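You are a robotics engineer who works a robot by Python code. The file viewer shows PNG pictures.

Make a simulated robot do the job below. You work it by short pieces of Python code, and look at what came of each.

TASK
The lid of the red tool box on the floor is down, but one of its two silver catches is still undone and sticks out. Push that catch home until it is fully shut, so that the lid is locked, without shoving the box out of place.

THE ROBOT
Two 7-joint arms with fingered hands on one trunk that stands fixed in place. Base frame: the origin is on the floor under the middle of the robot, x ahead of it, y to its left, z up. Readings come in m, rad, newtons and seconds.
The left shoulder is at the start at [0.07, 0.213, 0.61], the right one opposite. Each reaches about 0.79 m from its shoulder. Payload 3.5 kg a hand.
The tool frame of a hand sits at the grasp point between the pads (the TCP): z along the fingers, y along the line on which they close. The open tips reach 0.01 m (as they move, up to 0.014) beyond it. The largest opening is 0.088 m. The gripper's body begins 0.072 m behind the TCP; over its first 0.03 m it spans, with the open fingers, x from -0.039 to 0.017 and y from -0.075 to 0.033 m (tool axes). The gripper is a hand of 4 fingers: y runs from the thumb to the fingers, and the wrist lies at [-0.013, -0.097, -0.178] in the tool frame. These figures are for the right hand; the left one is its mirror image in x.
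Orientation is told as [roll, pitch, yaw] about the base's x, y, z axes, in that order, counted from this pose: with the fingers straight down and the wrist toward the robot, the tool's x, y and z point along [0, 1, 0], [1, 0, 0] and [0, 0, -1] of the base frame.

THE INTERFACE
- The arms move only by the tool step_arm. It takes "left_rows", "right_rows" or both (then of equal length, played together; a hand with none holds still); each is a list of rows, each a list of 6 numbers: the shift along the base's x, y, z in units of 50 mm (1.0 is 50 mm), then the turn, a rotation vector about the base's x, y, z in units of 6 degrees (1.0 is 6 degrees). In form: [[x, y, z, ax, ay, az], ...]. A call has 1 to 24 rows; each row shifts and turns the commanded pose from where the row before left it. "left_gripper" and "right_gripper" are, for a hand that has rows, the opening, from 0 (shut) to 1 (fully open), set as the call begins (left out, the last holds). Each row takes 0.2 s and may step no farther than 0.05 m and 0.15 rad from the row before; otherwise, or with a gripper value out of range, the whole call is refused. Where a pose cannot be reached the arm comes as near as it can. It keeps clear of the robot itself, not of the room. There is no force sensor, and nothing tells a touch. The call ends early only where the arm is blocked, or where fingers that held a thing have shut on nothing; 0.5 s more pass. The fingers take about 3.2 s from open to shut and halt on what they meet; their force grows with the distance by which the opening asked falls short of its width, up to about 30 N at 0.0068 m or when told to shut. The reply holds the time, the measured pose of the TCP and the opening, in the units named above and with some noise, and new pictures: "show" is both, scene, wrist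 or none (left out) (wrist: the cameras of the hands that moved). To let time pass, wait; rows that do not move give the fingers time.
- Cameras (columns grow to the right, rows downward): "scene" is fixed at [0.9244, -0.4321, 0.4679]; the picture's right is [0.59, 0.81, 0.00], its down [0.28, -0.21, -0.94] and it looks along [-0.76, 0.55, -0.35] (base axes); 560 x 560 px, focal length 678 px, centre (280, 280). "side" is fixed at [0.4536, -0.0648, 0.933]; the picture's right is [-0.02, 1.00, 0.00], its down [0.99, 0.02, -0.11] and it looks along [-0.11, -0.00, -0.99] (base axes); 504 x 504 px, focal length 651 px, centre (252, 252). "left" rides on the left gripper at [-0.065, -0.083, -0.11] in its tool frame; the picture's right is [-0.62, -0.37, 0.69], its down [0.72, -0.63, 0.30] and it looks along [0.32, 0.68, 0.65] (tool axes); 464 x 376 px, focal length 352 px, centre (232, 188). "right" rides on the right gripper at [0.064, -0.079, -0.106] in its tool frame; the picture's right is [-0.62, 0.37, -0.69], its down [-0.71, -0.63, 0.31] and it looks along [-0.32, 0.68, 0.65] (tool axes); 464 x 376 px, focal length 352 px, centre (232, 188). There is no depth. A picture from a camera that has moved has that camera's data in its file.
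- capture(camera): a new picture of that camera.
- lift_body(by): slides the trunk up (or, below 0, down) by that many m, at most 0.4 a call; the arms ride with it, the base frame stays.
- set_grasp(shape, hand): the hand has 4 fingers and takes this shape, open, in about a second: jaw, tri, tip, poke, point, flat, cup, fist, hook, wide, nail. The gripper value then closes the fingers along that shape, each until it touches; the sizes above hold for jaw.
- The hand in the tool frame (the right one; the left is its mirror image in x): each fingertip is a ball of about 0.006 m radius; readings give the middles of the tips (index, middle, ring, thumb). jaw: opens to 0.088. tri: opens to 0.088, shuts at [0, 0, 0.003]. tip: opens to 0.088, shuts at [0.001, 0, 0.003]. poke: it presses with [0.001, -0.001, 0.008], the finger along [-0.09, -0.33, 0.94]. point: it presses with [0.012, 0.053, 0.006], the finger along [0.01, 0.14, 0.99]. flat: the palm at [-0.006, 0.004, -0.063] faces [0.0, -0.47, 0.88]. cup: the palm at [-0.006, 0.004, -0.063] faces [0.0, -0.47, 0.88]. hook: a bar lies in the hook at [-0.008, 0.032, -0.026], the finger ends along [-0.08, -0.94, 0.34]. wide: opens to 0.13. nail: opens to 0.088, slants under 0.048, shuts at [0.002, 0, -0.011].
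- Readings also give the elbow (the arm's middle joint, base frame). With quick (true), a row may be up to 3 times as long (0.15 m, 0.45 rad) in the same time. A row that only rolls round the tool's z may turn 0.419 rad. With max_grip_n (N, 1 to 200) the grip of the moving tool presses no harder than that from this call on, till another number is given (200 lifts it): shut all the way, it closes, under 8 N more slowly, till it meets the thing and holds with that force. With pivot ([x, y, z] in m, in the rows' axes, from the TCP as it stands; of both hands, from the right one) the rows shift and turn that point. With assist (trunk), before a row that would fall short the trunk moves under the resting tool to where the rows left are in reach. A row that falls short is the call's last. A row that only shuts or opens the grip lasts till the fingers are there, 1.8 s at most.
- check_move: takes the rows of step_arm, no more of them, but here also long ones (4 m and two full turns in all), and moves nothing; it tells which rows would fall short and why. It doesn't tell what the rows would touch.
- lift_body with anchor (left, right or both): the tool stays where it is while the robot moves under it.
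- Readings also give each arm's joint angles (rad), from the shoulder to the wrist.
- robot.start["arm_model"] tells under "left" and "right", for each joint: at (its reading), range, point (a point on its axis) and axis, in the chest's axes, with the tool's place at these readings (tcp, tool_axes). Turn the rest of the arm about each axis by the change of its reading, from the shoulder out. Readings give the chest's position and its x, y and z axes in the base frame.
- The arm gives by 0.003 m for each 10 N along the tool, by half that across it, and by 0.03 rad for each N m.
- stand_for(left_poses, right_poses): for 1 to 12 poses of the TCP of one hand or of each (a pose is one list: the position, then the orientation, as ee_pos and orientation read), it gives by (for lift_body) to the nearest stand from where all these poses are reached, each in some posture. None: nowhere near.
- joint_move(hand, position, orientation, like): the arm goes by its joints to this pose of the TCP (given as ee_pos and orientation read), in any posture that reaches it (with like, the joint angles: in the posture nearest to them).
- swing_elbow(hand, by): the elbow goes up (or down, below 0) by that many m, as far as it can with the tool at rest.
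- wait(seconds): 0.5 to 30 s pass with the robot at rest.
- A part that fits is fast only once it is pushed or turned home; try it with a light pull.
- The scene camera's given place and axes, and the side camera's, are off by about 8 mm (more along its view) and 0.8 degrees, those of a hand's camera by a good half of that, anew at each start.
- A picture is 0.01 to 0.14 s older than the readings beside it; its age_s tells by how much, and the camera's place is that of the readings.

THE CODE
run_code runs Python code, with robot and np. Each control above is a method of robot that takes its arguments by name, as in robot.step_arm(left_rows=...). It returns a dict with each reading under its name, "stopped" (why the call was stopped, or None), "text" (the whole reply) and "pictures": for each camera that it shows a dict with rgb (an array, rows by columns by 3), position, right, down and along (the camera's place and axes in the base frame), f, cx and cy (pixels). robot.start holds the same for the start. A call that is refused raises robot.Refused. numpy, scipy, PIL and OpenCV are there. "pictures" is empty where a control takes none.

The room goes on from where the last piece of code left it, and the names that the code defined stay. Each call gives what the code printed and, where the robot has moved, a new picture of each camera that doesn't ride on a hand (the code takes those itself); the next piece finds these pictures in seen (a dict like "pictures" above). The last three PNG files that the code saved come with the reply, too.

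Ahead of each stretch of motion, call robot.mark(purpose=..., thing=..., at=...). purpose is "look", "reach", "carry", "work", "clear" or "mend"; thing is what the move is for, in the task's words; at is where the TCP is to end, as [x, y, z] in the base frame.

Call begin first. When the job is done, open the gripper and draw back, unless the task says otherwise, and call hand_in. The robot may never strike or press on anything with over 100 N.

Request:
begin()

```text
The code runs in /workdir/runs/start0.
t: 0.0
left_ee_pos: [0.5303, 0.133, 0.2782]
left_orientation: [0.0, 0.002, 0.0]
left_opening: 0.0876
left_shape: jaw
left_fingertips: [[-0.005, 0.0495, 0.0023], [0.0088, 0.0499, 0.0026], [0.0232, 0.0498, 0.0002], [0.0004, -0.0504, 0.0013]]
left_joint angles: [2.091, -0.044, 0.239, 1.855, 0.264, 0.403, 0.117]
left_elbow: [0.3392, 0.1924, 0.7336]
right_ee_pos: [0.363, -0.2614, 0.3051]
right_orientation: [0.0, 0.004, -0.001]
right_opening: 0.0876
right_shape: jaw
right_fingertips: [[0.0047, 0.0491, 0.0026], [-0.009, 0.0497, 0.0039], [-0.0231, 0.0497, -0.0001], [-0.0001, -0.0497, 0.0011]]
right_joint angles: [2.269, 0.274, -0.319, 2.503, -0.459, 0.826, -0.637]
right_elbow: [0.3022, -0.3002, 0.7717]
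trunk travel left (down, up): [-0.173, 0.667]
chest position: [0.0023, 0.0008, 0.6106]
chest axes: [[1.0, -0.0004, -0.0032], [0.0004, 1.0, 0.0006], [0.0032, -0.0006, 1.0]]
at 0 s; pictures: scene, side
```

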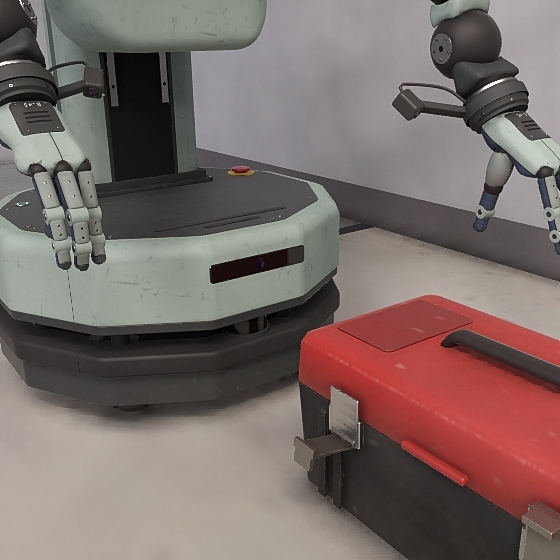

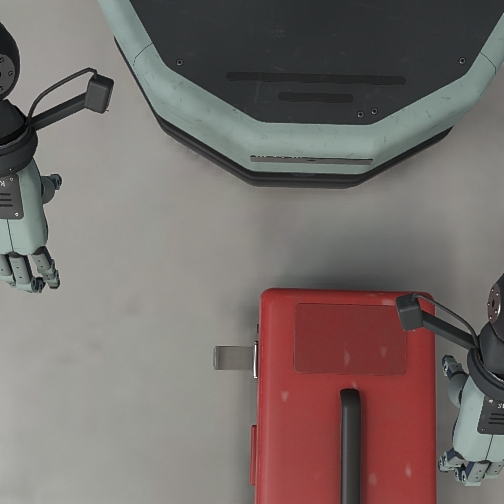

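```python
from PIL import Image
S=robot.start
print(S.keys())
for k,v in S['pictures'].items():
    print(k,{a:b for a,b in v.items() if a!='rgb'})
def crop(p,box,s,name):
    im=Image.fromarray(np.asarray(p['rgb'],dtype=np.uint8)).crop(box)
    im=im.resize((im.width*s,im.height*s),Image.BICUBIC); im.save(name)
crop(S['pictures']['scene'],(270,360,400,510),7,'a.png')
crop(S['pictures']['side'],(195,315,295,405),9,'b.png')
crop(S['pictures']['scene'],(470,470,560,560),8,'c.png')
print(S['arm_model'])
```

```text
dict_keys(['stopped', 'text', 't', 'left_ee_pos', 'left_orientation', 'left_opening', 'left_shape', 'left_fingertips', 'left_joint angles', 'left_elbow', 'right_ee_pos', 'right_orientation', 'right_opening', 'right_shape', 'right_fingertips', 'right_joint angles', 'right_elbow', 'trunk travel left (down, up)', 'chest position', 'chest axes', 'pictures', 'arm_model'])
scene {'position': array([ 0.9244, -0.4321,  0.4679]), 'right': array([0.5884, 0.8086, 0.    ]), 'down': array([ 0.2818, -0.2051, -0.9373]), 'along': array([-0.7579,  0.5515, -0.3485]), 'f': 678.2, 'cx': 280.0, 'cy': 280.0, 'age_s': 0.047}
right {'position': array([ 0.2847, -0.1969,  0.4113]), 'right': array([ 0.3692, -0.6194,  0.6928]), 'down': array([-0.6299, -0.7149, -0.3035]), 'along': array([ 0.6833, -0.3243, -0.6542]), 'f': 352.5, 'cx': 232.0, 'cy': 188.0, 'age_s': 0.032}
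left {'position': array([0.4478, 0.0677, 0.3882]), 'right': array([-0.3701, -0.6191, -0.6926]), 'down': array([-0.63  ,  0.7152, -0.3027]), 'along': array([ 0.6827,  0.3244, -0.6547]), 'f': 352.5, 'cx': 232.0, 'cy': 188.0, 'age_s': 0.041}
side {'position': array([ 0.4536, -0.0648,  0.933 ]), 'right': array([-0.0182,  0.9998,  0.    ]), 'down': array([ 0.9936,  0.0181, -0.1114]), 'along': array([-0.1114, -0.002 , -0.9938]), 'f': 651.0, 'cx': 252.0, 'cy': 252.0, 'age_s': 0.056}
{'left': {'at': [2.09108, -0.04294, 0.23894, 1.85563, 0.26372, 0.40335, 0.11694], 'range': [[-1.15192, 2.96706], [-0.40143, 2.56563], [-2.56563, 2.56563], [0.03491, 2.51327], [-1.46608, 1.46608], [-2.00713, 2.00713], [-3.00197, 3.00197]], 'point': [[0.0681, 0.1458, 0.0003], [0.0681, 0.2133, 0.0002], [0.1447, 0.2095, 0.0445], [0.3372, 0.1938, 0.1231], [0.4126, 0.143, -0.081], [0.4305, 0.1463, -0.151], [0.4638, 0.1462, -0.1947]], 'axis': [[0.0, -1.0, 0.0006], [-0.4998, 0.0005, 0.8661], [-0.8653, 0.0427, -0.4994], [0.1544, 0.9706, -0.1847], [0.9645, -0.1075, 0.2414], [-0.0932, -0.9932, -0.0701], [-0.606, 0.0007, 0.7955]], 'slides': [False, False, False, False, False, False, False], 'tcp': [0.5283, 0.1335, -0.3283], 'tool_axes': [[0.0005, 1.0, -0.0006], [1.0, -0.0004, 0.0053], [0.0053, -0.0006, -1.0]]}, 'right': {'at': [2.26963, 0.27367, -0.3194, 2.50228, -0.45885, 0.82606, -0.63757], 'range': [[-1.15192, 2.96706], [-0.40143, 2.56563], [-2.56563, 2.56563], [0.03491, 2.51327], [-1.46608, 1.46608], [-2.00713, 2.00713], [-3.00197, 3.00197]], 'point': [[0.0681, -0.145, 0.0005], [0.0681, -0.2125, 0.0005], [0.1332, -0.2364, 0.0556], [0.3009, -0.3009, 0.1615], [0.268, -0.3046, -0.0596], [0.2637, -0.273, -0.1245], [0.2971, -0.2731, -0.1682]], 'axis': [[0.0, -1.0, 0.0006], [0.6457, -0.0005, -0.7636], [0.7352, -0.2699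, 0.6218], [0.3987, 0.914, -0.0746], [-0.8786, 0.404, 0.2546], [-0.4739, -0.8036, -0.3601], [0.606, -0.0009, -0.7955]], 'slides': [False, False, False, False, False, False, False], 'tcp': [0.3616, -0.2606, -0.3018], 'tool_axes': [[0.0005, 1.0, -0.0007], [1.0, -0.0005, 0.0052], [0.0052, -0.0007, -1.0]]}}
at 0 s; pictures: a.png, b.png, c.png
```

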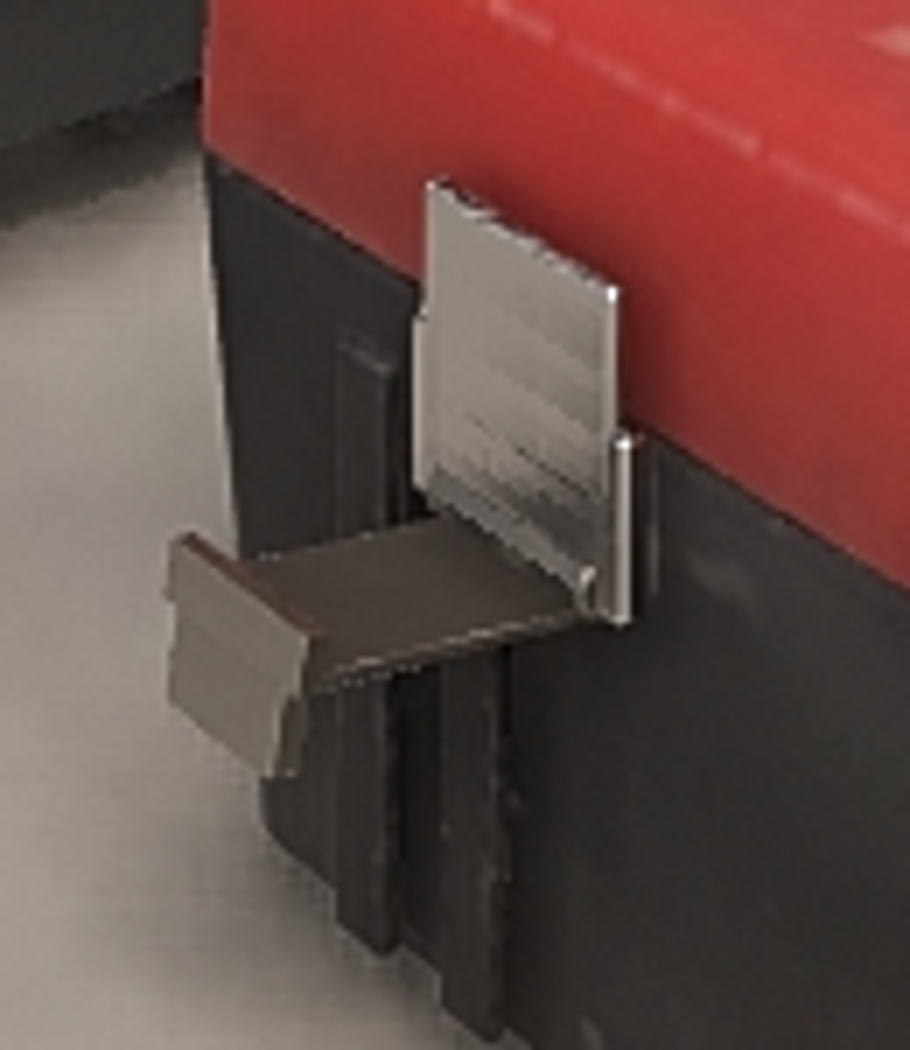

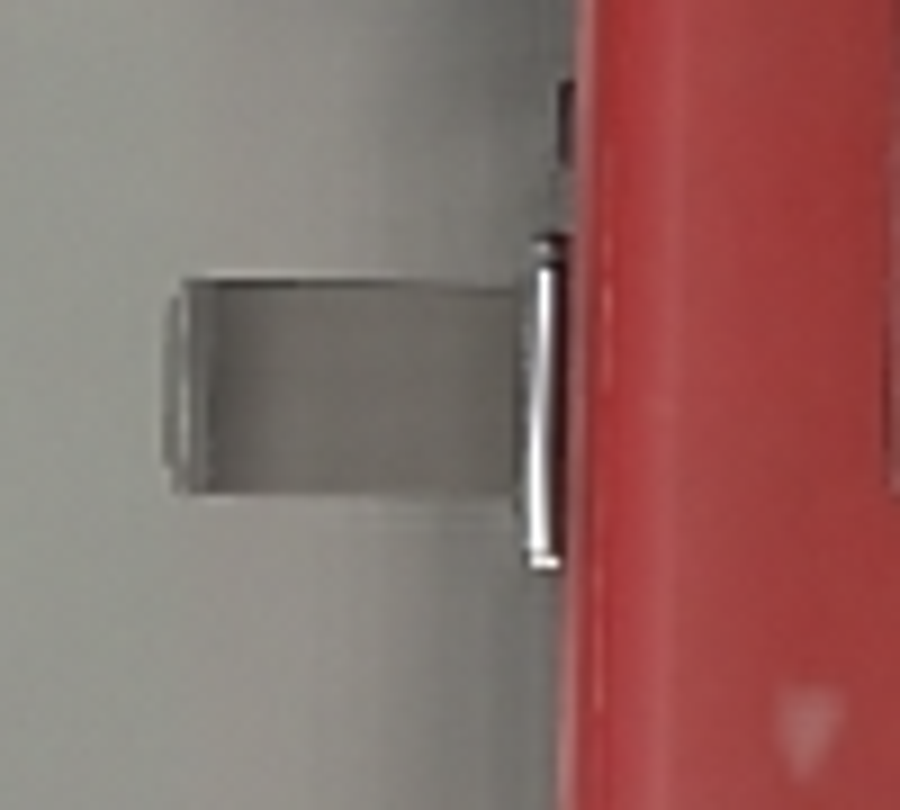

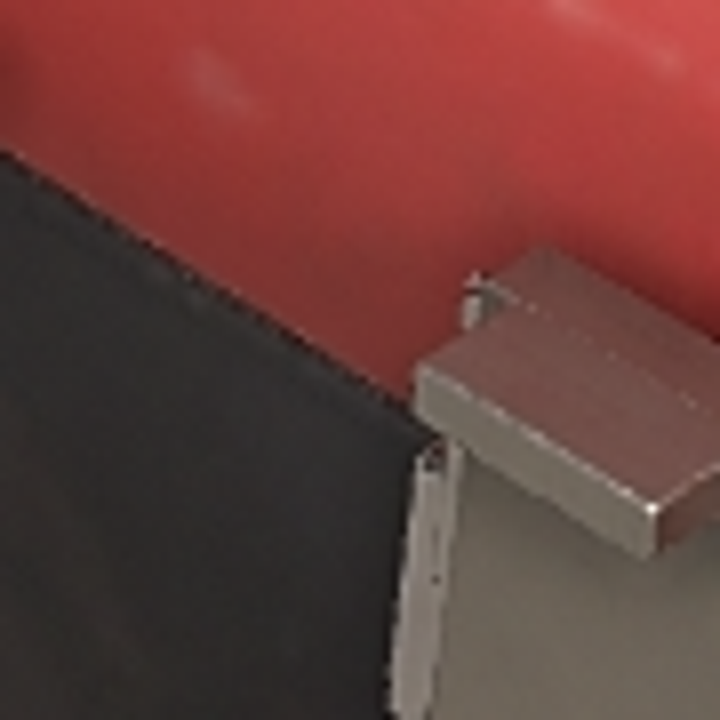

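```python
def ray(p,u,v):
    d=np.array(p['along'])+np.array(p['right'])*(u-p['cx'])/p['f']+np.array(p['down'])*(v-p['cy'])/p['f']
    return np.array(p['position']),d/np.linalg.norm(d)
def tri(*rs):
    A=np.zeros((3,3));b=np.zeros(3)
    for o,d in rs:
        M=np.eye(3)-np.outer(d,d);A+=M;b+=M@o
    x=np.linalg.solve(A,b)
    return x,[np.linalg.norm(np.cross(x-o,d)) for o,d in rs]
def proj(p,X):
    r=np.array(X)-p['position'];z=r@p['along']
    return np.array([p['cx']+p['f']*(r@p['right'])/z,p['cy']+p['f']*(r@p['down'])/z])
np.set_printoptions(precision=4,suppress=True)
sc=S['pictures']['scene'];sd=S['pictures']['side']
A=lambda x,y:(270+x/7,360+y/7)
B=lambda x,y:(195+x/9,315+y/9)
for n,a,b in [('plate top -x',(433,183),(545,268)),('plate top +x',(612,290),(540,550)),('hook -x',(180,538),(185,283)),('hook +x',(310,638),(182,492)),('hinge +x',(590,603),(525,495)),('hinge -x',(450,515),(527,290)),('tab +x',(272,775),(165,470)),('tab -x',(168,700),(168,300))]:
    print(n,tri(ray(sc,*A(*a)),ray(sd,*B(*b))))
for k in ('left','right'):
    Image.fromarray(S['pictures'][k]['rgb']).resize((928,752),Image.BICUBIC).save(k+'.png')
```

```text
plate top -x (array([ 0.4812, -0.0553,  0.1426]), [np.float64(0.006281410886105371), np.float64(0.006281410886105324)])
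plate top +x (array([ 0.5183, -0.0555,  0.1434]), [np.float64(0.006135283003064461), np.float64(0.00613528300306445)])
hook -x (array([ 0.4859, -0.1041,  0.107 ]), [np.float64(0.007588001074423455), np.float64(0.007588001074423377)])
hook +x (array([ 0.5146, -0.1042,  0.107 ]), [np.float64(0.007204511452202859), np.float64(0.0072045114522028535)])
hinge +x (array([ 0.5155, -0.0563,  0.0936]), [np.float64(0.007627647001983997), np.float64(0.007627647001984022)])
hinge -x (array([ 0.4867, -0.0566,  0.0925]), [np.float64(0.007488719630475002), np.float64(0.007488719630474885)])
tab +x (array([ 0.5126, -0.1081,  0.0864]), [np.float64(0.006819706006503955), np.float64(0.006819706006504049)])
tab -x (array([ 0.489 , -0.1079,  0.0845]), [np.float64(0.0073309624563394895), np.float64(0.007330962456339446)])
at 0 s; pictures: left.png, right.png
```

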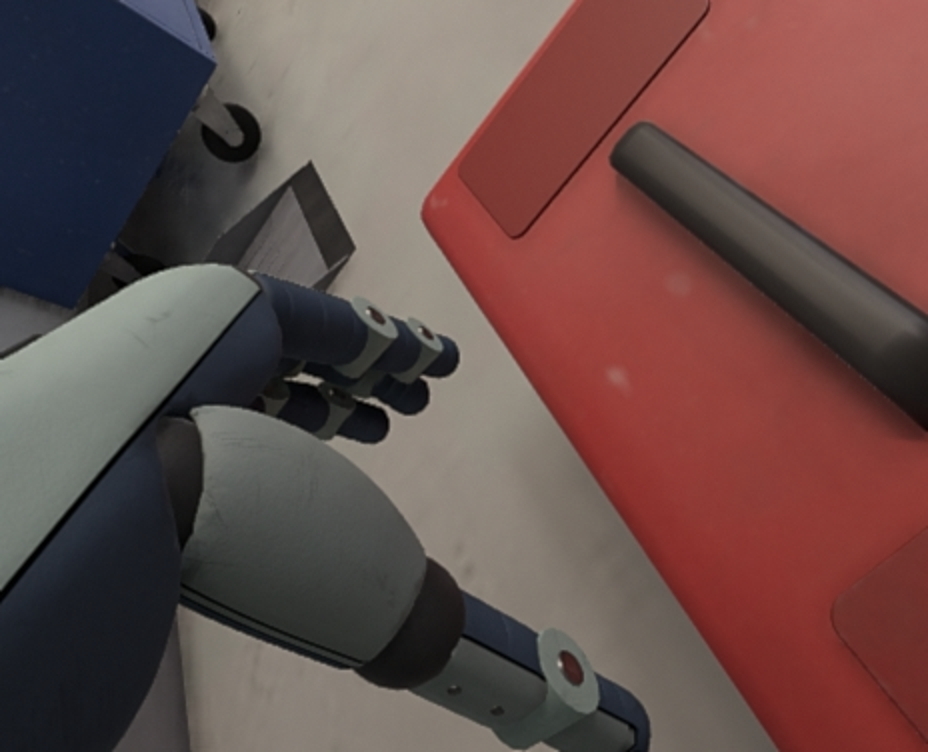

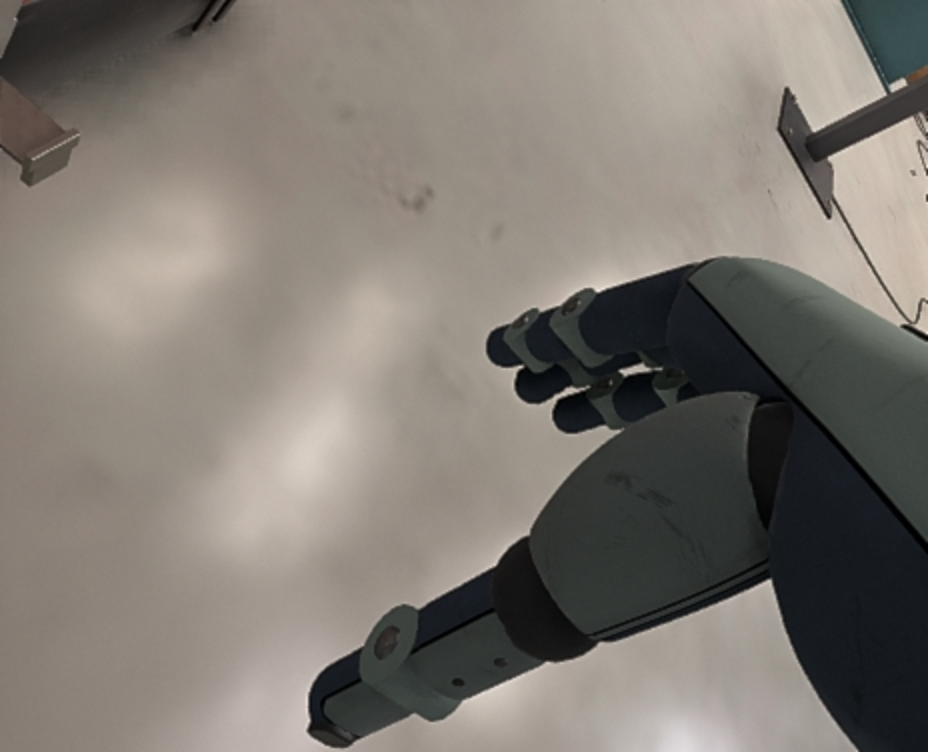

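```python
from scipy.spatial.transform import Rotation as Ro
from PIL import ImageDraw
R0=np.array([[0,1,0],[1,0,0],[0,0,-1.]]).T
def Rt(o): return Ro.from_euler('xyz',o).as_matrix()@R0
def tips(r,h): return np.array(r[h+'_ee_pos'])+np.array(r[h+'_fingertips'])@Rt(r[h+'_orientation']).T
def avg(cam,n=6):
    ps=[robot.capture(camera=cam)['pictures'][cam] for _ in range(n)]
    p=dict(ps[-1]);p['rgb']=np.mean([q['rgb'].astype(float) for q in ps],0).round().astype(np.uint8);return p
P0={c:avg(c) for c in ('scene','side','right','left')}
def cropm(p,box,s,pts=(),gamma=1):
    a=(255*(p['rgb']/255.)**gamma).astype(np.uint8)
    im=Image.fromarray(a).crop(box);im=im.resize((im.width*s,im.height*s),Image.BICUBIC)
    d=ImageDraw.Draw(im)
    for X in pts:
        u,v=(proj(p,X)-box[:2])*s
        d.ellipse([u-3,v-3,u+3,v+3],outline=(0,255,0))
    return im
def sheet(ims,name):
    W=sum(i.width for i in ims);H=max(i.height for i in ims)
    o=Image.new('RGB',(W,H));x=0
    for i in ims:o.paste(i,(x,0));x+=i.width
    o.save(name)
tr=tips(S,'right');tl=tips(S,'left');print(tr,tl)
sheet([cropm(P0['scene'],(30,200,120,290),7,tr,.7),cropm(P0['scene'],(465,180,560,270),7,tl,.7)],'a.png')
sheet([cropm(P0['side'],(0,160,80,305),6,tr,.7),cropm(P0['side'],(424,345,504,495),6,tl,.7)],'b.png')
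sheet([cropm(P0['right'],(0,0,120,110),7,[],.7),cropm(P0['right'],(140,140,320,376),4,tr,.7)],'c.png')
```

```text
[[ 0.4121 -0.2567  0.3023]
 [ 0.4127 -0.2704  0.301 ]
 [ 0.4127 -0.2845  0.305 ]
 [ 0.3133 -0.2615  0.3042]] [[0.5798 0.128  0.2758]
 [0.5802 0.1418 0.2755]
 [0.5801 0.1562 0.2779]
 [0.4799 0.1334 0.277 ]]
at 0 s; pictures: a.png, b.png, c.png
```

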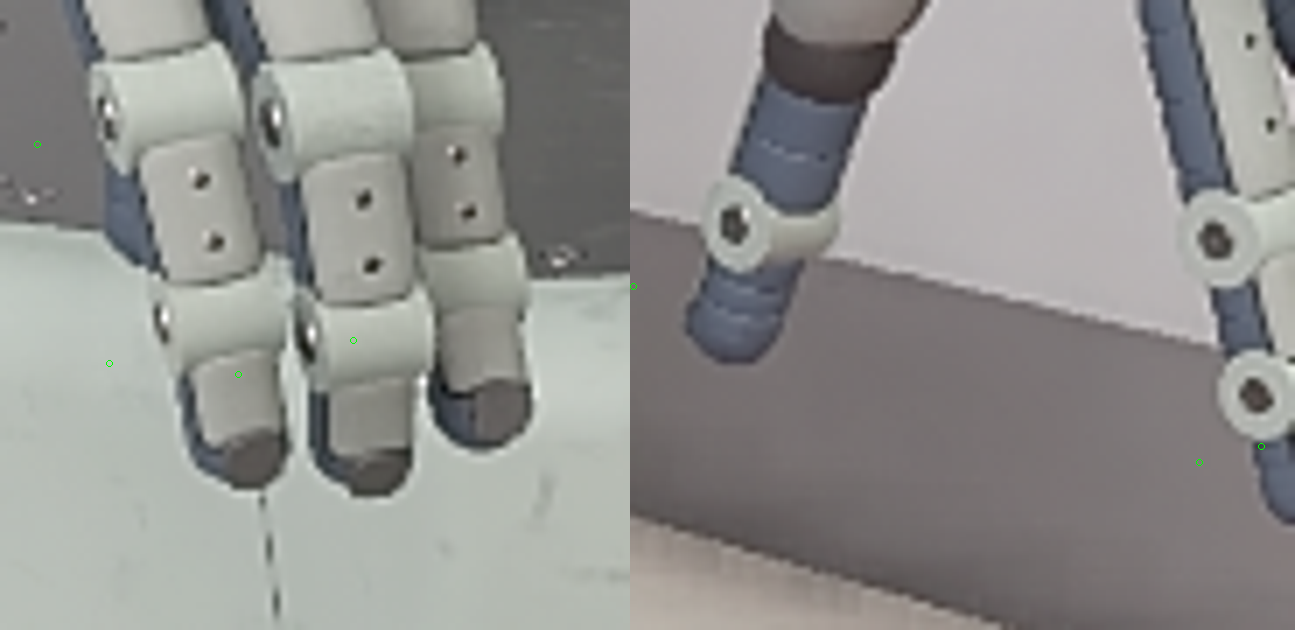

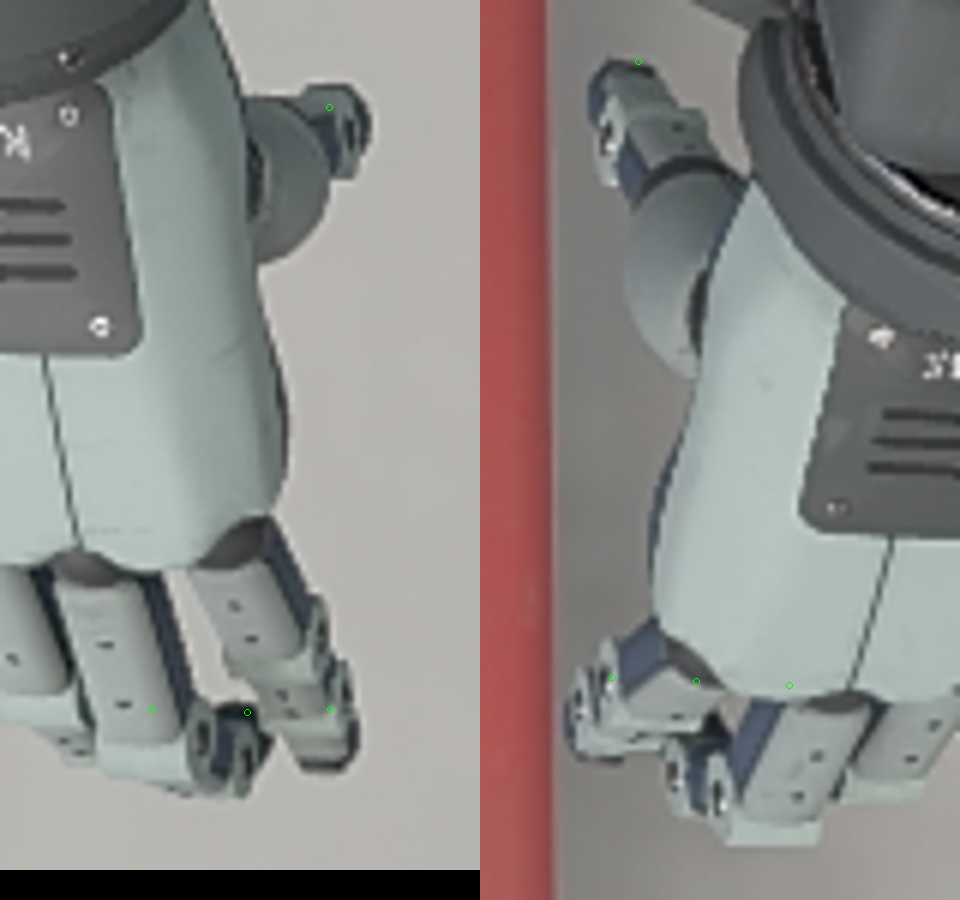

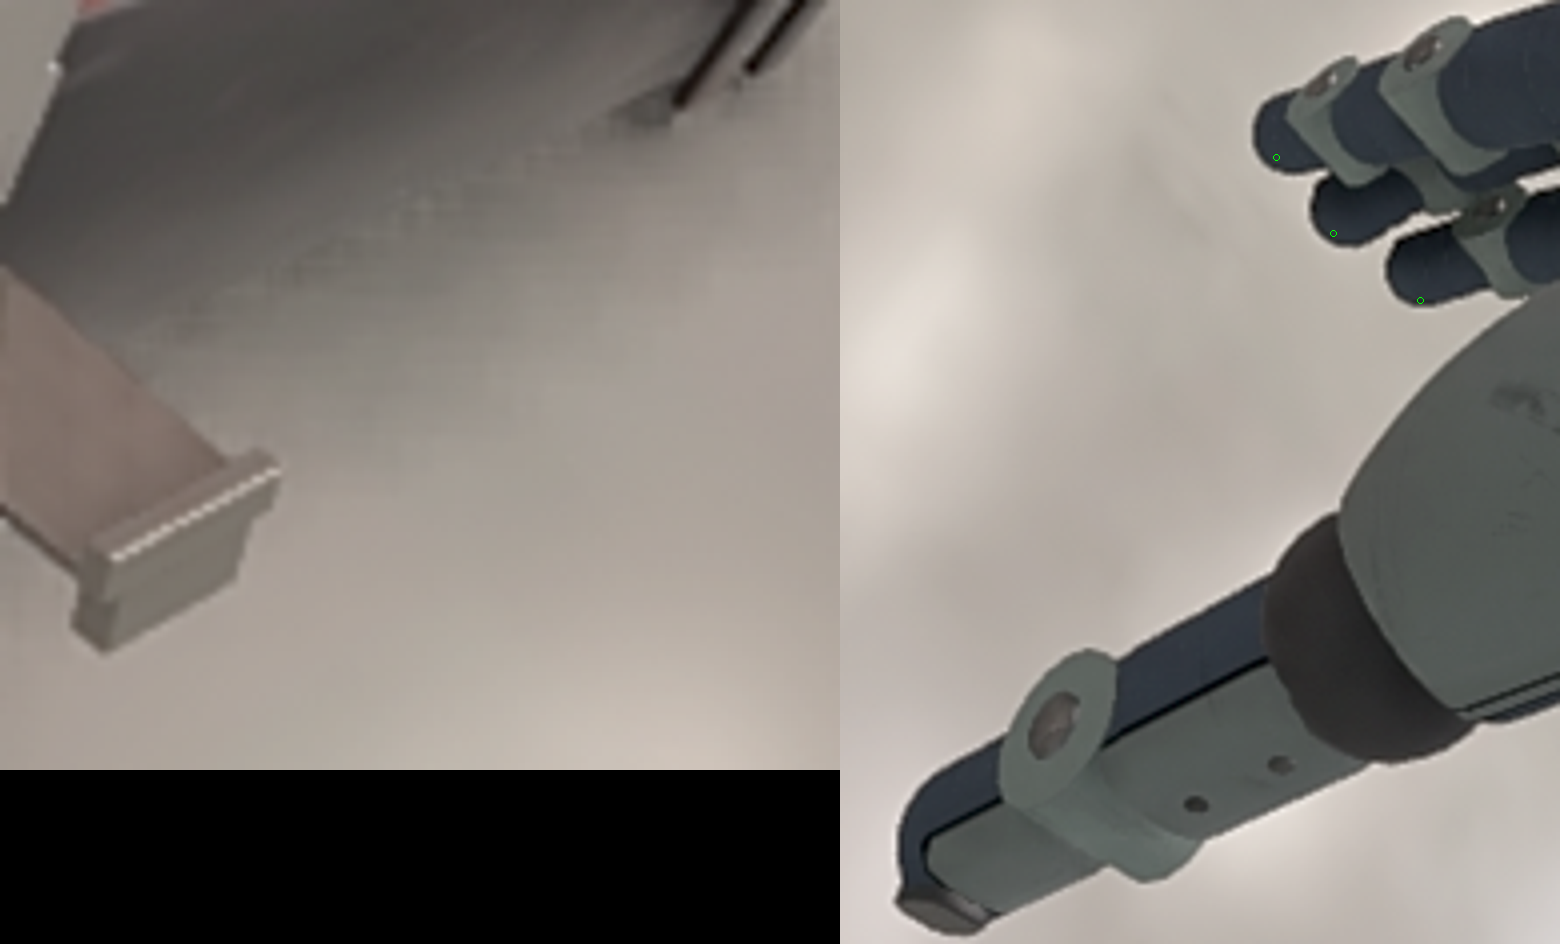

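```python
from scipy.optimize import least_squares
known=[('scene',tr[2],(64.3,262.9),.7),('scene',tr[1],(81.7,263.9),.7),('scene',tr[0],(98.7,257.1),.7),('scene',tr[3],(51.1,232.1),1.5),('scene',tl[3],(479.7,225.3),.7),('scene',tl[0],(562,248.3),1.5),
('side',tr[0],(54.2,283),1),('side',tr[1],(40,283),1.2),('side',tl[3],(447.7,360.3),1),('side',tl[0],(444,466.3),1),
('right',tr[0],(253.3,172.8),1.5),('right',tr[1],(267,192),1.5),('right',tr[2],(285.8,207),1.5),('right',tr[3],(171,352),4)]
C=lambda x,y:(x/7,y/7)
free={'hook-':[('scene',A(176,541)),('side',B(181,283)),('right',C(112,560))],
'hook+':[('scene',A(305,640)),('side',B(177,492)),('right',C(280,470))],
'tab-':[('scene',A(168,700)),('side',B(168,300)),('right',C(105,655))],
'tab+':[('scene',A(272,775)),('side',B(165,470)),('right',C(236,577))],
'plate-':[('scene',A(433,183)),('side',B(543,268))],
'plate+':[('scene',A(612,290)),('side',B(538,550))],
'base+':[('scene',A(624,440)),('side',B(538,563)),('right',C(53,68))],
'hinge+':[('scene',A(590,603)),('side',B(525,497))]}
cams=['scene','side','right']
def corr(p,x):
    q=dict(p);R=Ro.from_rotvec(x[3:]).as_matrix()
    q['position']=p['position']+x[:3]
    for k in('right','down','along'):q[k]=R@p[k]
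    return q
names=list(free)
def res(x):
    cs={c:corr(P0[c],x[6*i:6*i+6]) for i,c in enumerate(cams)}
    r=[]
    for i,c in enumerate(cams):
        k=.55 if c=='right' else 1
        r+=list(x[6*i:6*i+3]/(.007*k))+list(x[6*i+3:6*i+6]/(.012*k))
    for c,X,uv,s in known:r+=list((proj(cs[c],X)-uv)/s)
    for j,n in enumerate(names):
        for c,uv in free[n]:r+=list((proj(cs[c],x[18+3*j:21+3*j])-uv)/.6)
    return np.array(r)
x0=np.r_[np.zeros(18),np.concatenate([tri(*[ray(P0[c],*uv) for c,uv in free[n]])[0] for n in names])]
so=least_squares(res,x0,x_scale=.01);cov=np.linalg.inv(so.jac.T@so.jac);sg=np.sqrt(np.diag(cov))
print(so.cost,so.x[:18].reshape(3,6));print(so.fun.round(1))
for j,n in enumerate(names):print(n,so.x[18+3*j:21+3*j],sg[18+3*j:21+3*j])
CX={c:so.x[6*i:6*i+6] for i,c in enumerate(cams)}
cs={c:corr(P0[c],CX[c]) for c in cams}
def hit(p,uv,ax,val):
    o,d=ray(p,*uv);return o+d*(val-o[ax])/d[ax]
print('rib foot',hit(cs['scene'],A(390,955),2,0),hit(cs['scene'],A(495,1040),2,0))
cropm(P0['scene'],(280,280,560,560),4,[],.7).save('a.png')
cropm(P0['scene'],(285,380,375,480),11,[],.6).save('b.png')
```

```text
17.84854225473198 [[-0.0036 -0.0066  0.0018 -0.0086  0.0162  0.0059]
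 [-0.0021  0.0015  0.0009 -0.      0.0052  0.0052]
 [-0.0105  0.0017  0.0045  0.0032  0.0019  0.0033]]
[-0.5 -0.9  0.3 -0.7  1.3  0.5 -0.3  0.2  0.1 -0.   0.4  0.4 -2.7  0.4
  1.2  0.5  0.3  0.5 -0.4 -1.   0.6 -0.6 -0.7  1.9  0.7 -0.7 -0.2 -0.4
 -0.1  0.5 -0.4 -0.1  0.1  0.2  0.9  1.5 -0.  -1.5 -0.2  0.2 -0.3 -0.4
  0.7  0.2 -0.3  0.4 -0.5 -0.   0.7  0.4  0.1  0.1  0.  -0.2  0.4  0.2
  0.1  0.4  0.1 -0.2 -0.   0.4 -0.1  0.3  0.5 -0.  -0.2 -0.6  0.3  0.1
  0.4 -0.  -0.4 -0.3  0.4 -0.  -0.4 -0.4  0.   0.5 -1.3 -0.3 -0.3 -0.9
 -0.8  0.   0.8  0.7]
hook- [ 0.4753 -0.1084  0.1096] [0.001  0.0008 0.0011]
hook+ [ 0.5039 -0.1084  0.1093] [0.001  0.0008 0.0011]
tab- [ 0.4784 -0.1119  0.0875] [0.0011 0.0008 0.0012]
tab+ [ 0.5015 -0.1117  0.0884] [0.0011 0.0009 0.0012]
plate- [ 0.4706 -0.0591  0.1458] [0.001  0.0008 0.0011]
plate+ [ 0.5076 -0.0589  0.1458] [0.001  0.0009 0.001 ]
base+ [ 0.511  -0.0594  0.1242] [0.001  0.0009 0.0011]
hinge+ [ 0.5047 -0.0597  0.0957] [0.0012 0.001  0.0013]
rib foot [ 0.4511 -0.0499  0.    ] [ 0.476 -0.05  -0.   ]
at 0 s; pictures: a.png, b.png
```

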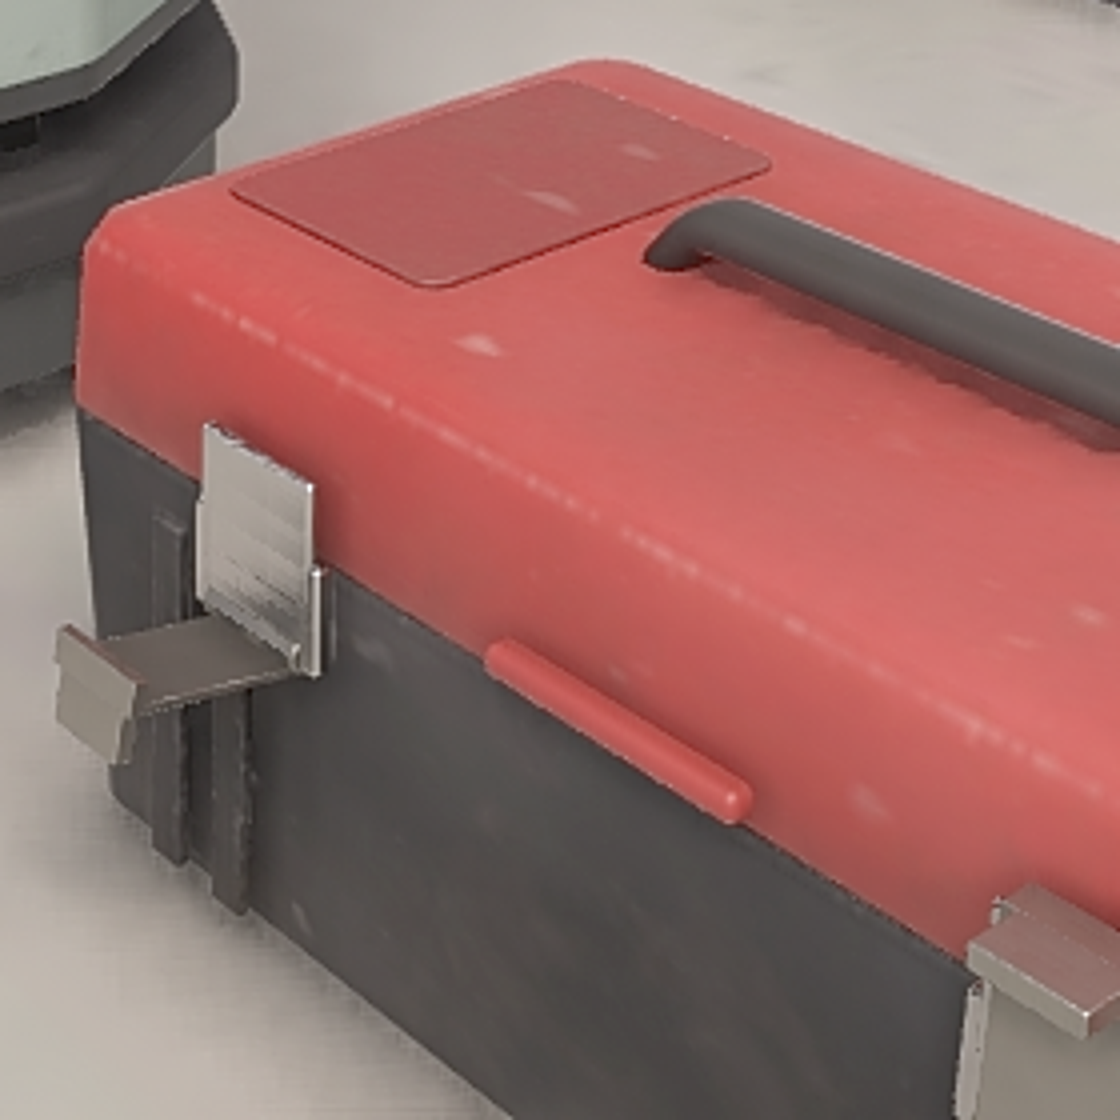

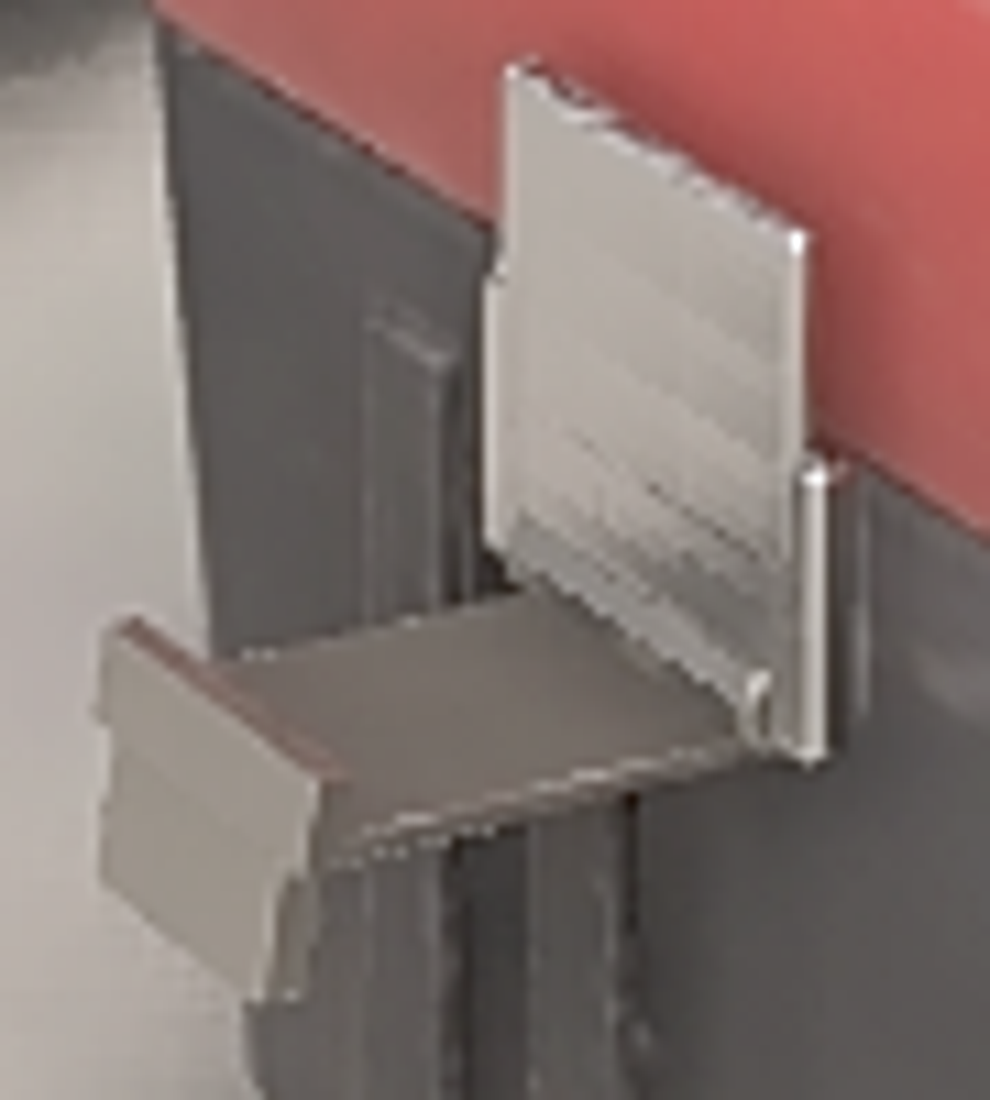

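```python
def rows_to(p0,Ra,p1,Rb,n):
    rv=Ro.from_matrix(Rb@Ra.T).as_rotvec()
    return [list(np.r_[(np.array(p1)-p0)/n/.05,np.degrees(rv)/n/6])]*n
p0=np.array(S['right_ee_pos']);Ra=Rt(S['right_orientation'])
for o in ([55,0,0],[65,0,0],[60,20,0],[65,30,0],[70,40,0],[80,45,0],[60,20,-15]):
    o_=np.radians(o);Rb=Rt(o_)
    a=np.array([.4895,-.125,.075]);b=np.array([.4895,-.075,.14])
    print(o,'finger',Rb@[-.09,-.33,.94],'z',Rb[:,2],'wrist',a+Rb@[-.013,-.097,-.178],'cam',b+Rb@[.064,-.079,-.106])
    print('  ',robot.stand_for(right_poses=[list(a)+list(o_),list(b)+list(o_)])['text'])
    print('  ',robot.check_move(right_rows=rows_to(p0,Ra,a,Rb,12)+rows_to(a,Rb,b,Rb,3))['text'])
```

```text
[55, 0, 0] finger [-0.33    0.7184 -0.6129] z [ 0.      0.8192 -0.5736] wrist [ 0.3925 -0.2783  0.1664] cam [ 0.4105 -0.1251  0.2532]
   by: -0.1
   every row is in reach
right fingertips at the last pose, as now bent (base frame): [[0.538, -0.07, 0.144], [0.539, -0.077, 0.132], [0.539, -0.087, 0.122], [0.439, -0.073, 0.14]]
[65, 0, 0] finger [-0.33    0.8139 -0.4788] z [ 0.      0.9063 -0.4226] wrist [ 0.3925 -0.2918  0.1384] cam [ 0.4105 -0.144   0.2428]
   by: -0.1
   every row is in reach
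right fingertips at the last pose, as now bent (base frame): [[0.538, -0.07, 0.145], [0.539, -0.075, 0.131], [0.539, -0.084, 0.12], [0.439, -0.073, 0.14]]
[60, 20, 0] finger [-0.4975  0.7691 -0.402 ] z [-0.171   0.866  -0.4698] wrist [ 0.4249 -0.2857  0.1812] cam [ 0.4523 -0.1348  0.2689]
   by: -0.1
   every row is in reach
right fingertips at the last pose, as now bent (base frame): [[0.536, -0.07, 0.127], [0.533, -0.076, 0.115], [0.529, -0.086, 0.105], [0.442, -0.073, 0.157]]
[65, 30, 0] finger [-0.5252  0.8139 -0.2497] z [-0.2113  0.9063 -0.366 ] wrist [ 0.4372 -0.2918  0.1784] cam [ 0.4725 -0.144   0.2685]
   by: -0.1
   every row is in reach
right fingertips at the last pose, as now bent (base frame): [[0.533, -0.07, 0.12], [0.528, -0.075, 0.108], [0.522, -0.084, 0.098], [0.445, -0.073, 0.165]]
[70, 40, 0] finger [-0.5138  0.8525 -0.0989] z [-0.2198  0.9397 -0.262 ] wrist [ 0.4465 -0.2967  0.1746] cam [ 0.4909 -0.1527  0.2646]
   by: -0.1
   every row is in reach
right fingertips at the last pose, as now bent (base frame): [[0.529, -0.071, 0.112], [0.521, -0.074, 0.101], [0.514, -0.082, 0.092], [0.45, -0.073, 0.173]]
[80, 45, 0] finger [-0.4114  0.9101  0.0553] z [-0.1228  0.9848 -0.1228] wrist [ 0.4337 -0.3026  0.1564] cam [ 0.4912 -0.1683  0.2534]
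   by: -0.1
   every row is in reach
right fingertips at the last pose, as now bent (base frame): [[0.527, -0.071, 0.109], [0.518, -0.073, 0.099], [0.508, -0.078, 0.089], [0.454, -0.073, 0.176]]
[60, 20, -15] finger [-0.2815  0.8716 -0.402 ] z [ 0.059   0.8808 -0.4698] wrist [ 0.3856 -0.2635  0.1812] cam [ 0.4381 -0.1231  0.2689]
   by: -0.1
   every row is in reach
right fingertips at the last pose, as now bent (base frame): [[0.536, -0.082, 0.127], [0.531, -0.087, 0.115], [0.525, -0.096, 0.105], [0.444, -0.061, 0.157]]
at 0 s; pictures: scene, side
```

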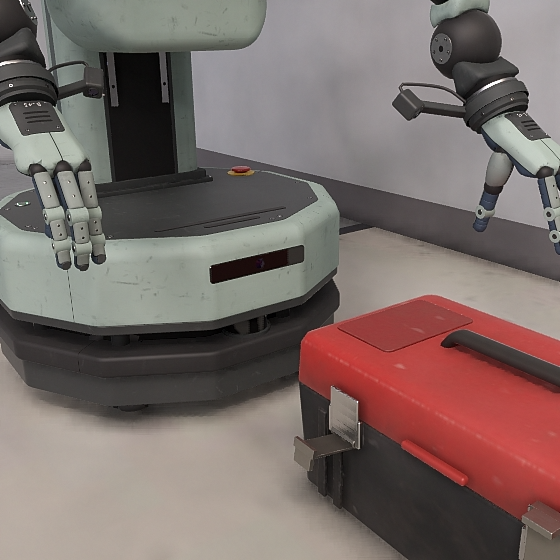

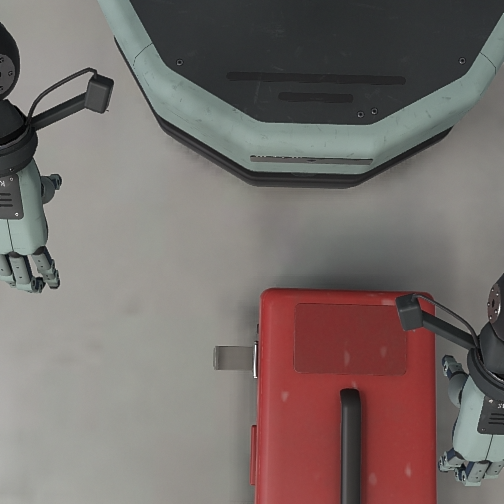

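```python
robot.mark(purpose="reach",thing="the undone silver catch of the red tool box",at=[0.490,-0.115,0.075])
r=robot.set_grasp(shape='poke',hand='right');print(r['text'])
def look(c,n=4): 
    p=avg(c,n); return corr(p,CX[c]) if c in('scene','side') else p
t=tips(r,'right')
sheet([cropm(look('scene'),(0,130,130,290),5,t,.7),cropm(look('side'),(0,150,100,310),5,t,.7)],'a.png')
cropm(look('right'),(0,0,464,376),2,t,.7).save('b.png')
```

```text
t: 1.6
left_ee_pos: [0.5304, 0.1333, 0.2782]
left_orientation: [0.002, 0.002, 0.0]
left_opening: 0.0876
left_shape: jaw
left_fingertips: [[-0.005, 0.0495, 0.0023], [0.0088, 0.0499, 0.0026], [0.0232, 0.0498, 0.0002], [0.0004, -0.0504, 0.0013]]
left_joint angles: [2.091, -0.044, 0.239, 1.854, 0.264, 0.401, 0.115]
left_elbow: [0.3392, 0.1924, 0.7336]
right_ee_pos: [0.3632, -0.261, 0.3048]
right_orientation: [0.002, 0.004, -0.003]
right_opening: 0.0001
right_shape: poke
right_fingertips: [[0.0008, 0.0059, 0.0044], [-0.0081, -0.0023, -0.0382], [-0.0215, -0.0052, -0.0444], [0.0097, 0.0023, -0.0296]]
right_joint angles: [2.269, 0.271, -0.318, 2.501, -0.457, 0.826, -0.632]
right_elbow: [0.3051, -0.3011, 0.7676]
trunk travel left (down, up): [-0.173, 0.667]
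chest position: [0.0022, 0.0008, 0.6106]
chest axes: [[1.0, 0.0, -0.0031], [0.0, 1.0, 0.0006], [0.0031, -0.0006, 1.0]]
at 2 s; pictures: scene, side, a.png, b.png
```

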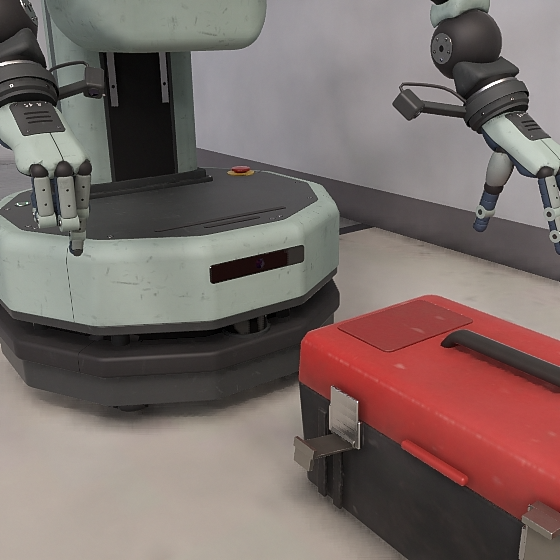

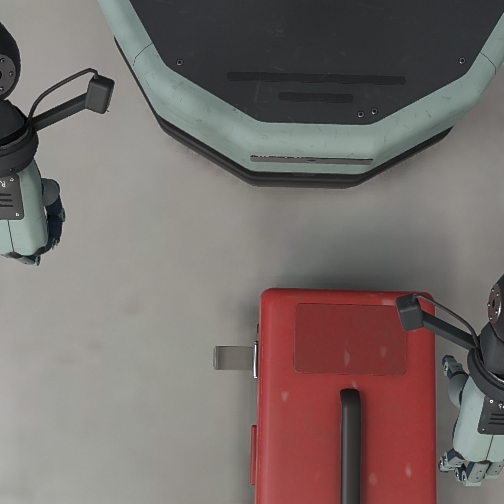

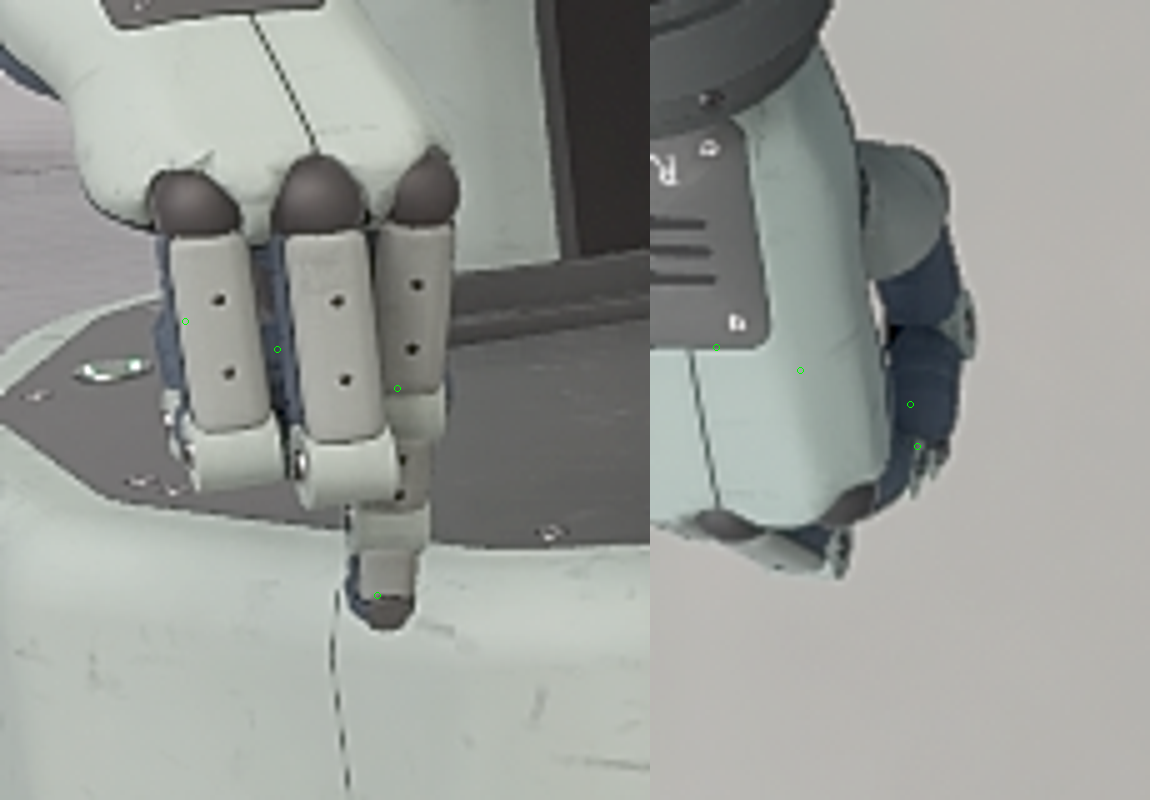

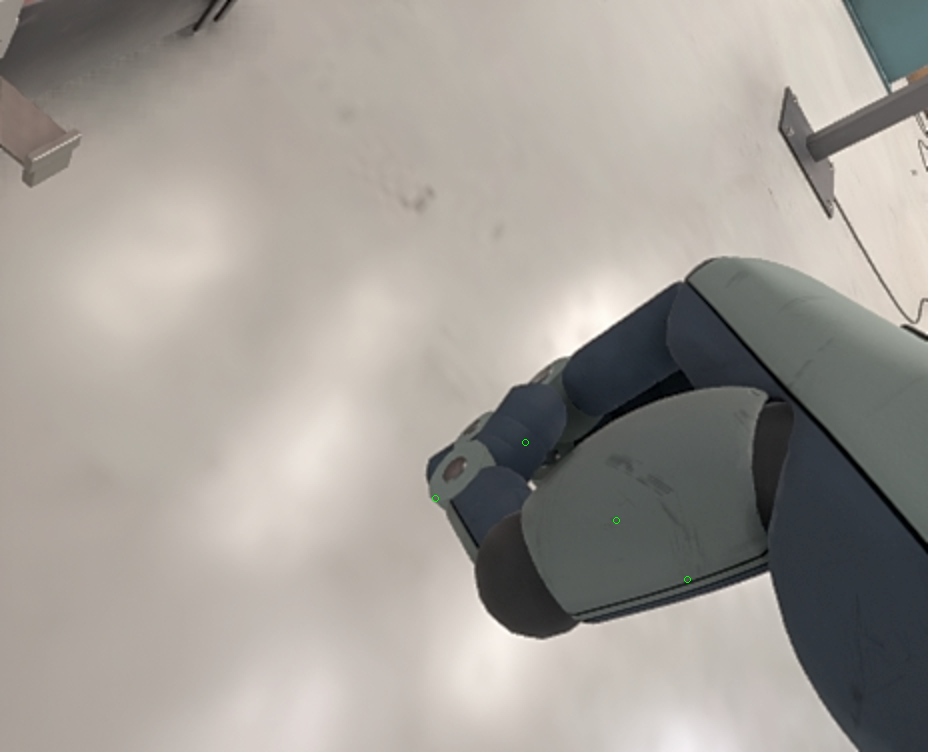

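```python
print('shut tab corners',hit(cs['scene'],(522.5,516),2,.146),hit(cs['scene'],(551.5,533.75),2,.146))
tipT=np.array([0.0008,0.0059,0.0044])
Rw=Rt(np.radians([70,15,-15]));print('finger',Rw@[-.09,-.33,.94])
cmd=np.array([0.3631,-0.2612,0.305]);Rc=Rt([0.001,0.004,-0.002])
goal=np.array([.4897,-.126,.076])-Rw@tipT
ctrl=goal+np.array([-.01,-.075,.02])
n=16;rv=Ro.from_matrix(Rw@Rc.T).as_rotvec()
u=np.linspace(0,1,n+1);s=3*u**2-2*u**3
pts=[(1-a)**2*cmd+2*a*(1-a)*ctrl+a*a*goal for a in s]
rows=[list(np.r_[(pts[i+1]-pts[i])/.05,np.degrees(rv)*(s[i+1]-s[i])/6]) for i in range(n)]
ck=robot.check_move(right_rows=rows)['text'];print(ck)
if 'every row is in reach' in ck:
    robot.mark(purpose="reach",thing="the undone silver catch of the red tool box",at=[float(a) for a in goal])
    r=robot.step_arm(right_rows=rows);cmd=goal.copy();print(r['text']);t=tips(r,'right');print(t)
    sheet([cropm(look('scene'),(230,370,380,520),5,t[:1],.7),cropm(look('side'),(160,300,280,420),6,t[:1],.7)],'a.png')
    cropm(look('right'),(0,0,464,376),2,[],.7).save('b.png')
```

```text
shut tab corners [ 0.6975 -0.0732  0.146 ] [ 0.7204 -0.0729  0.146 ]
finger [-0.1888  0.9332 -0.3068]
every row is in reach
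right fingertips at the last pose, as now bent (base frame): [[0.49, -0.126, 0.077], [0.473, -0.165, 0.085], [0.465, -0.174, 0.076], [0.483, -0.154, 0.098]]
t: 5.3
left_ee_pos: [0.5304, 0.1333, 0.2782]
left_orientation: [0.002, 0.002, -0.002]
left_opening: 0.0876
left_shape: jaw
left_fingertips: [[-0.005, 0.0495, 0.0023], [0.0088, 0.0499, 0.0026], [0.0232, 0.0498, 0.0002], [0.0004, -0.0504, 0.0013]]
left_joint angles: [2.091, -0.044, 0.239, 1.855, 0.264, 0.401, 0.115]
left_elbow: [0.3392, 0.1924, 0.7336]
right_ee_pos: [0.4829, -0.1278, 0.0788]
right_orientation: [1.221, 0.258, -0.264]
right_opening: 0.0001
right_shape: poke
right_fingertips: [[0.0021, -0.0006, 0.0014], [-0.0076, -0.0029, -0.0391], [-0.0211, -0.0062, -0.0457], [0.0051, -0.0035, -0.0353]]
right_joint angles: [0.812, 0.37, 0.468, 0.716, -0.991, 0.176, 0.258]
right_elbow: [0.2544, -0.3039, 0.3994]
right joints allow a turn about the tool's z of: [1.92, 0.0]
trunk travel left (down, up): [-0.173, 0.667]
chest position: [0.0023, 0.0008, 0.6106]
chest axes: [[1.0, 0.0, -0.0032], [0.0, 1.0, 0.0007], [0.0032, -0.0007, 1.0]]
[[ 0.4832 -0.1258  0.0804]
 [ 0.4715 -0.1655  0.0856]
 [ 0.463  -0.1744  0.0764]
 [ 0.4756 -0.1584  0.096 ]]
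at 5 s; pictures: scene, side, a.png, b.png
```

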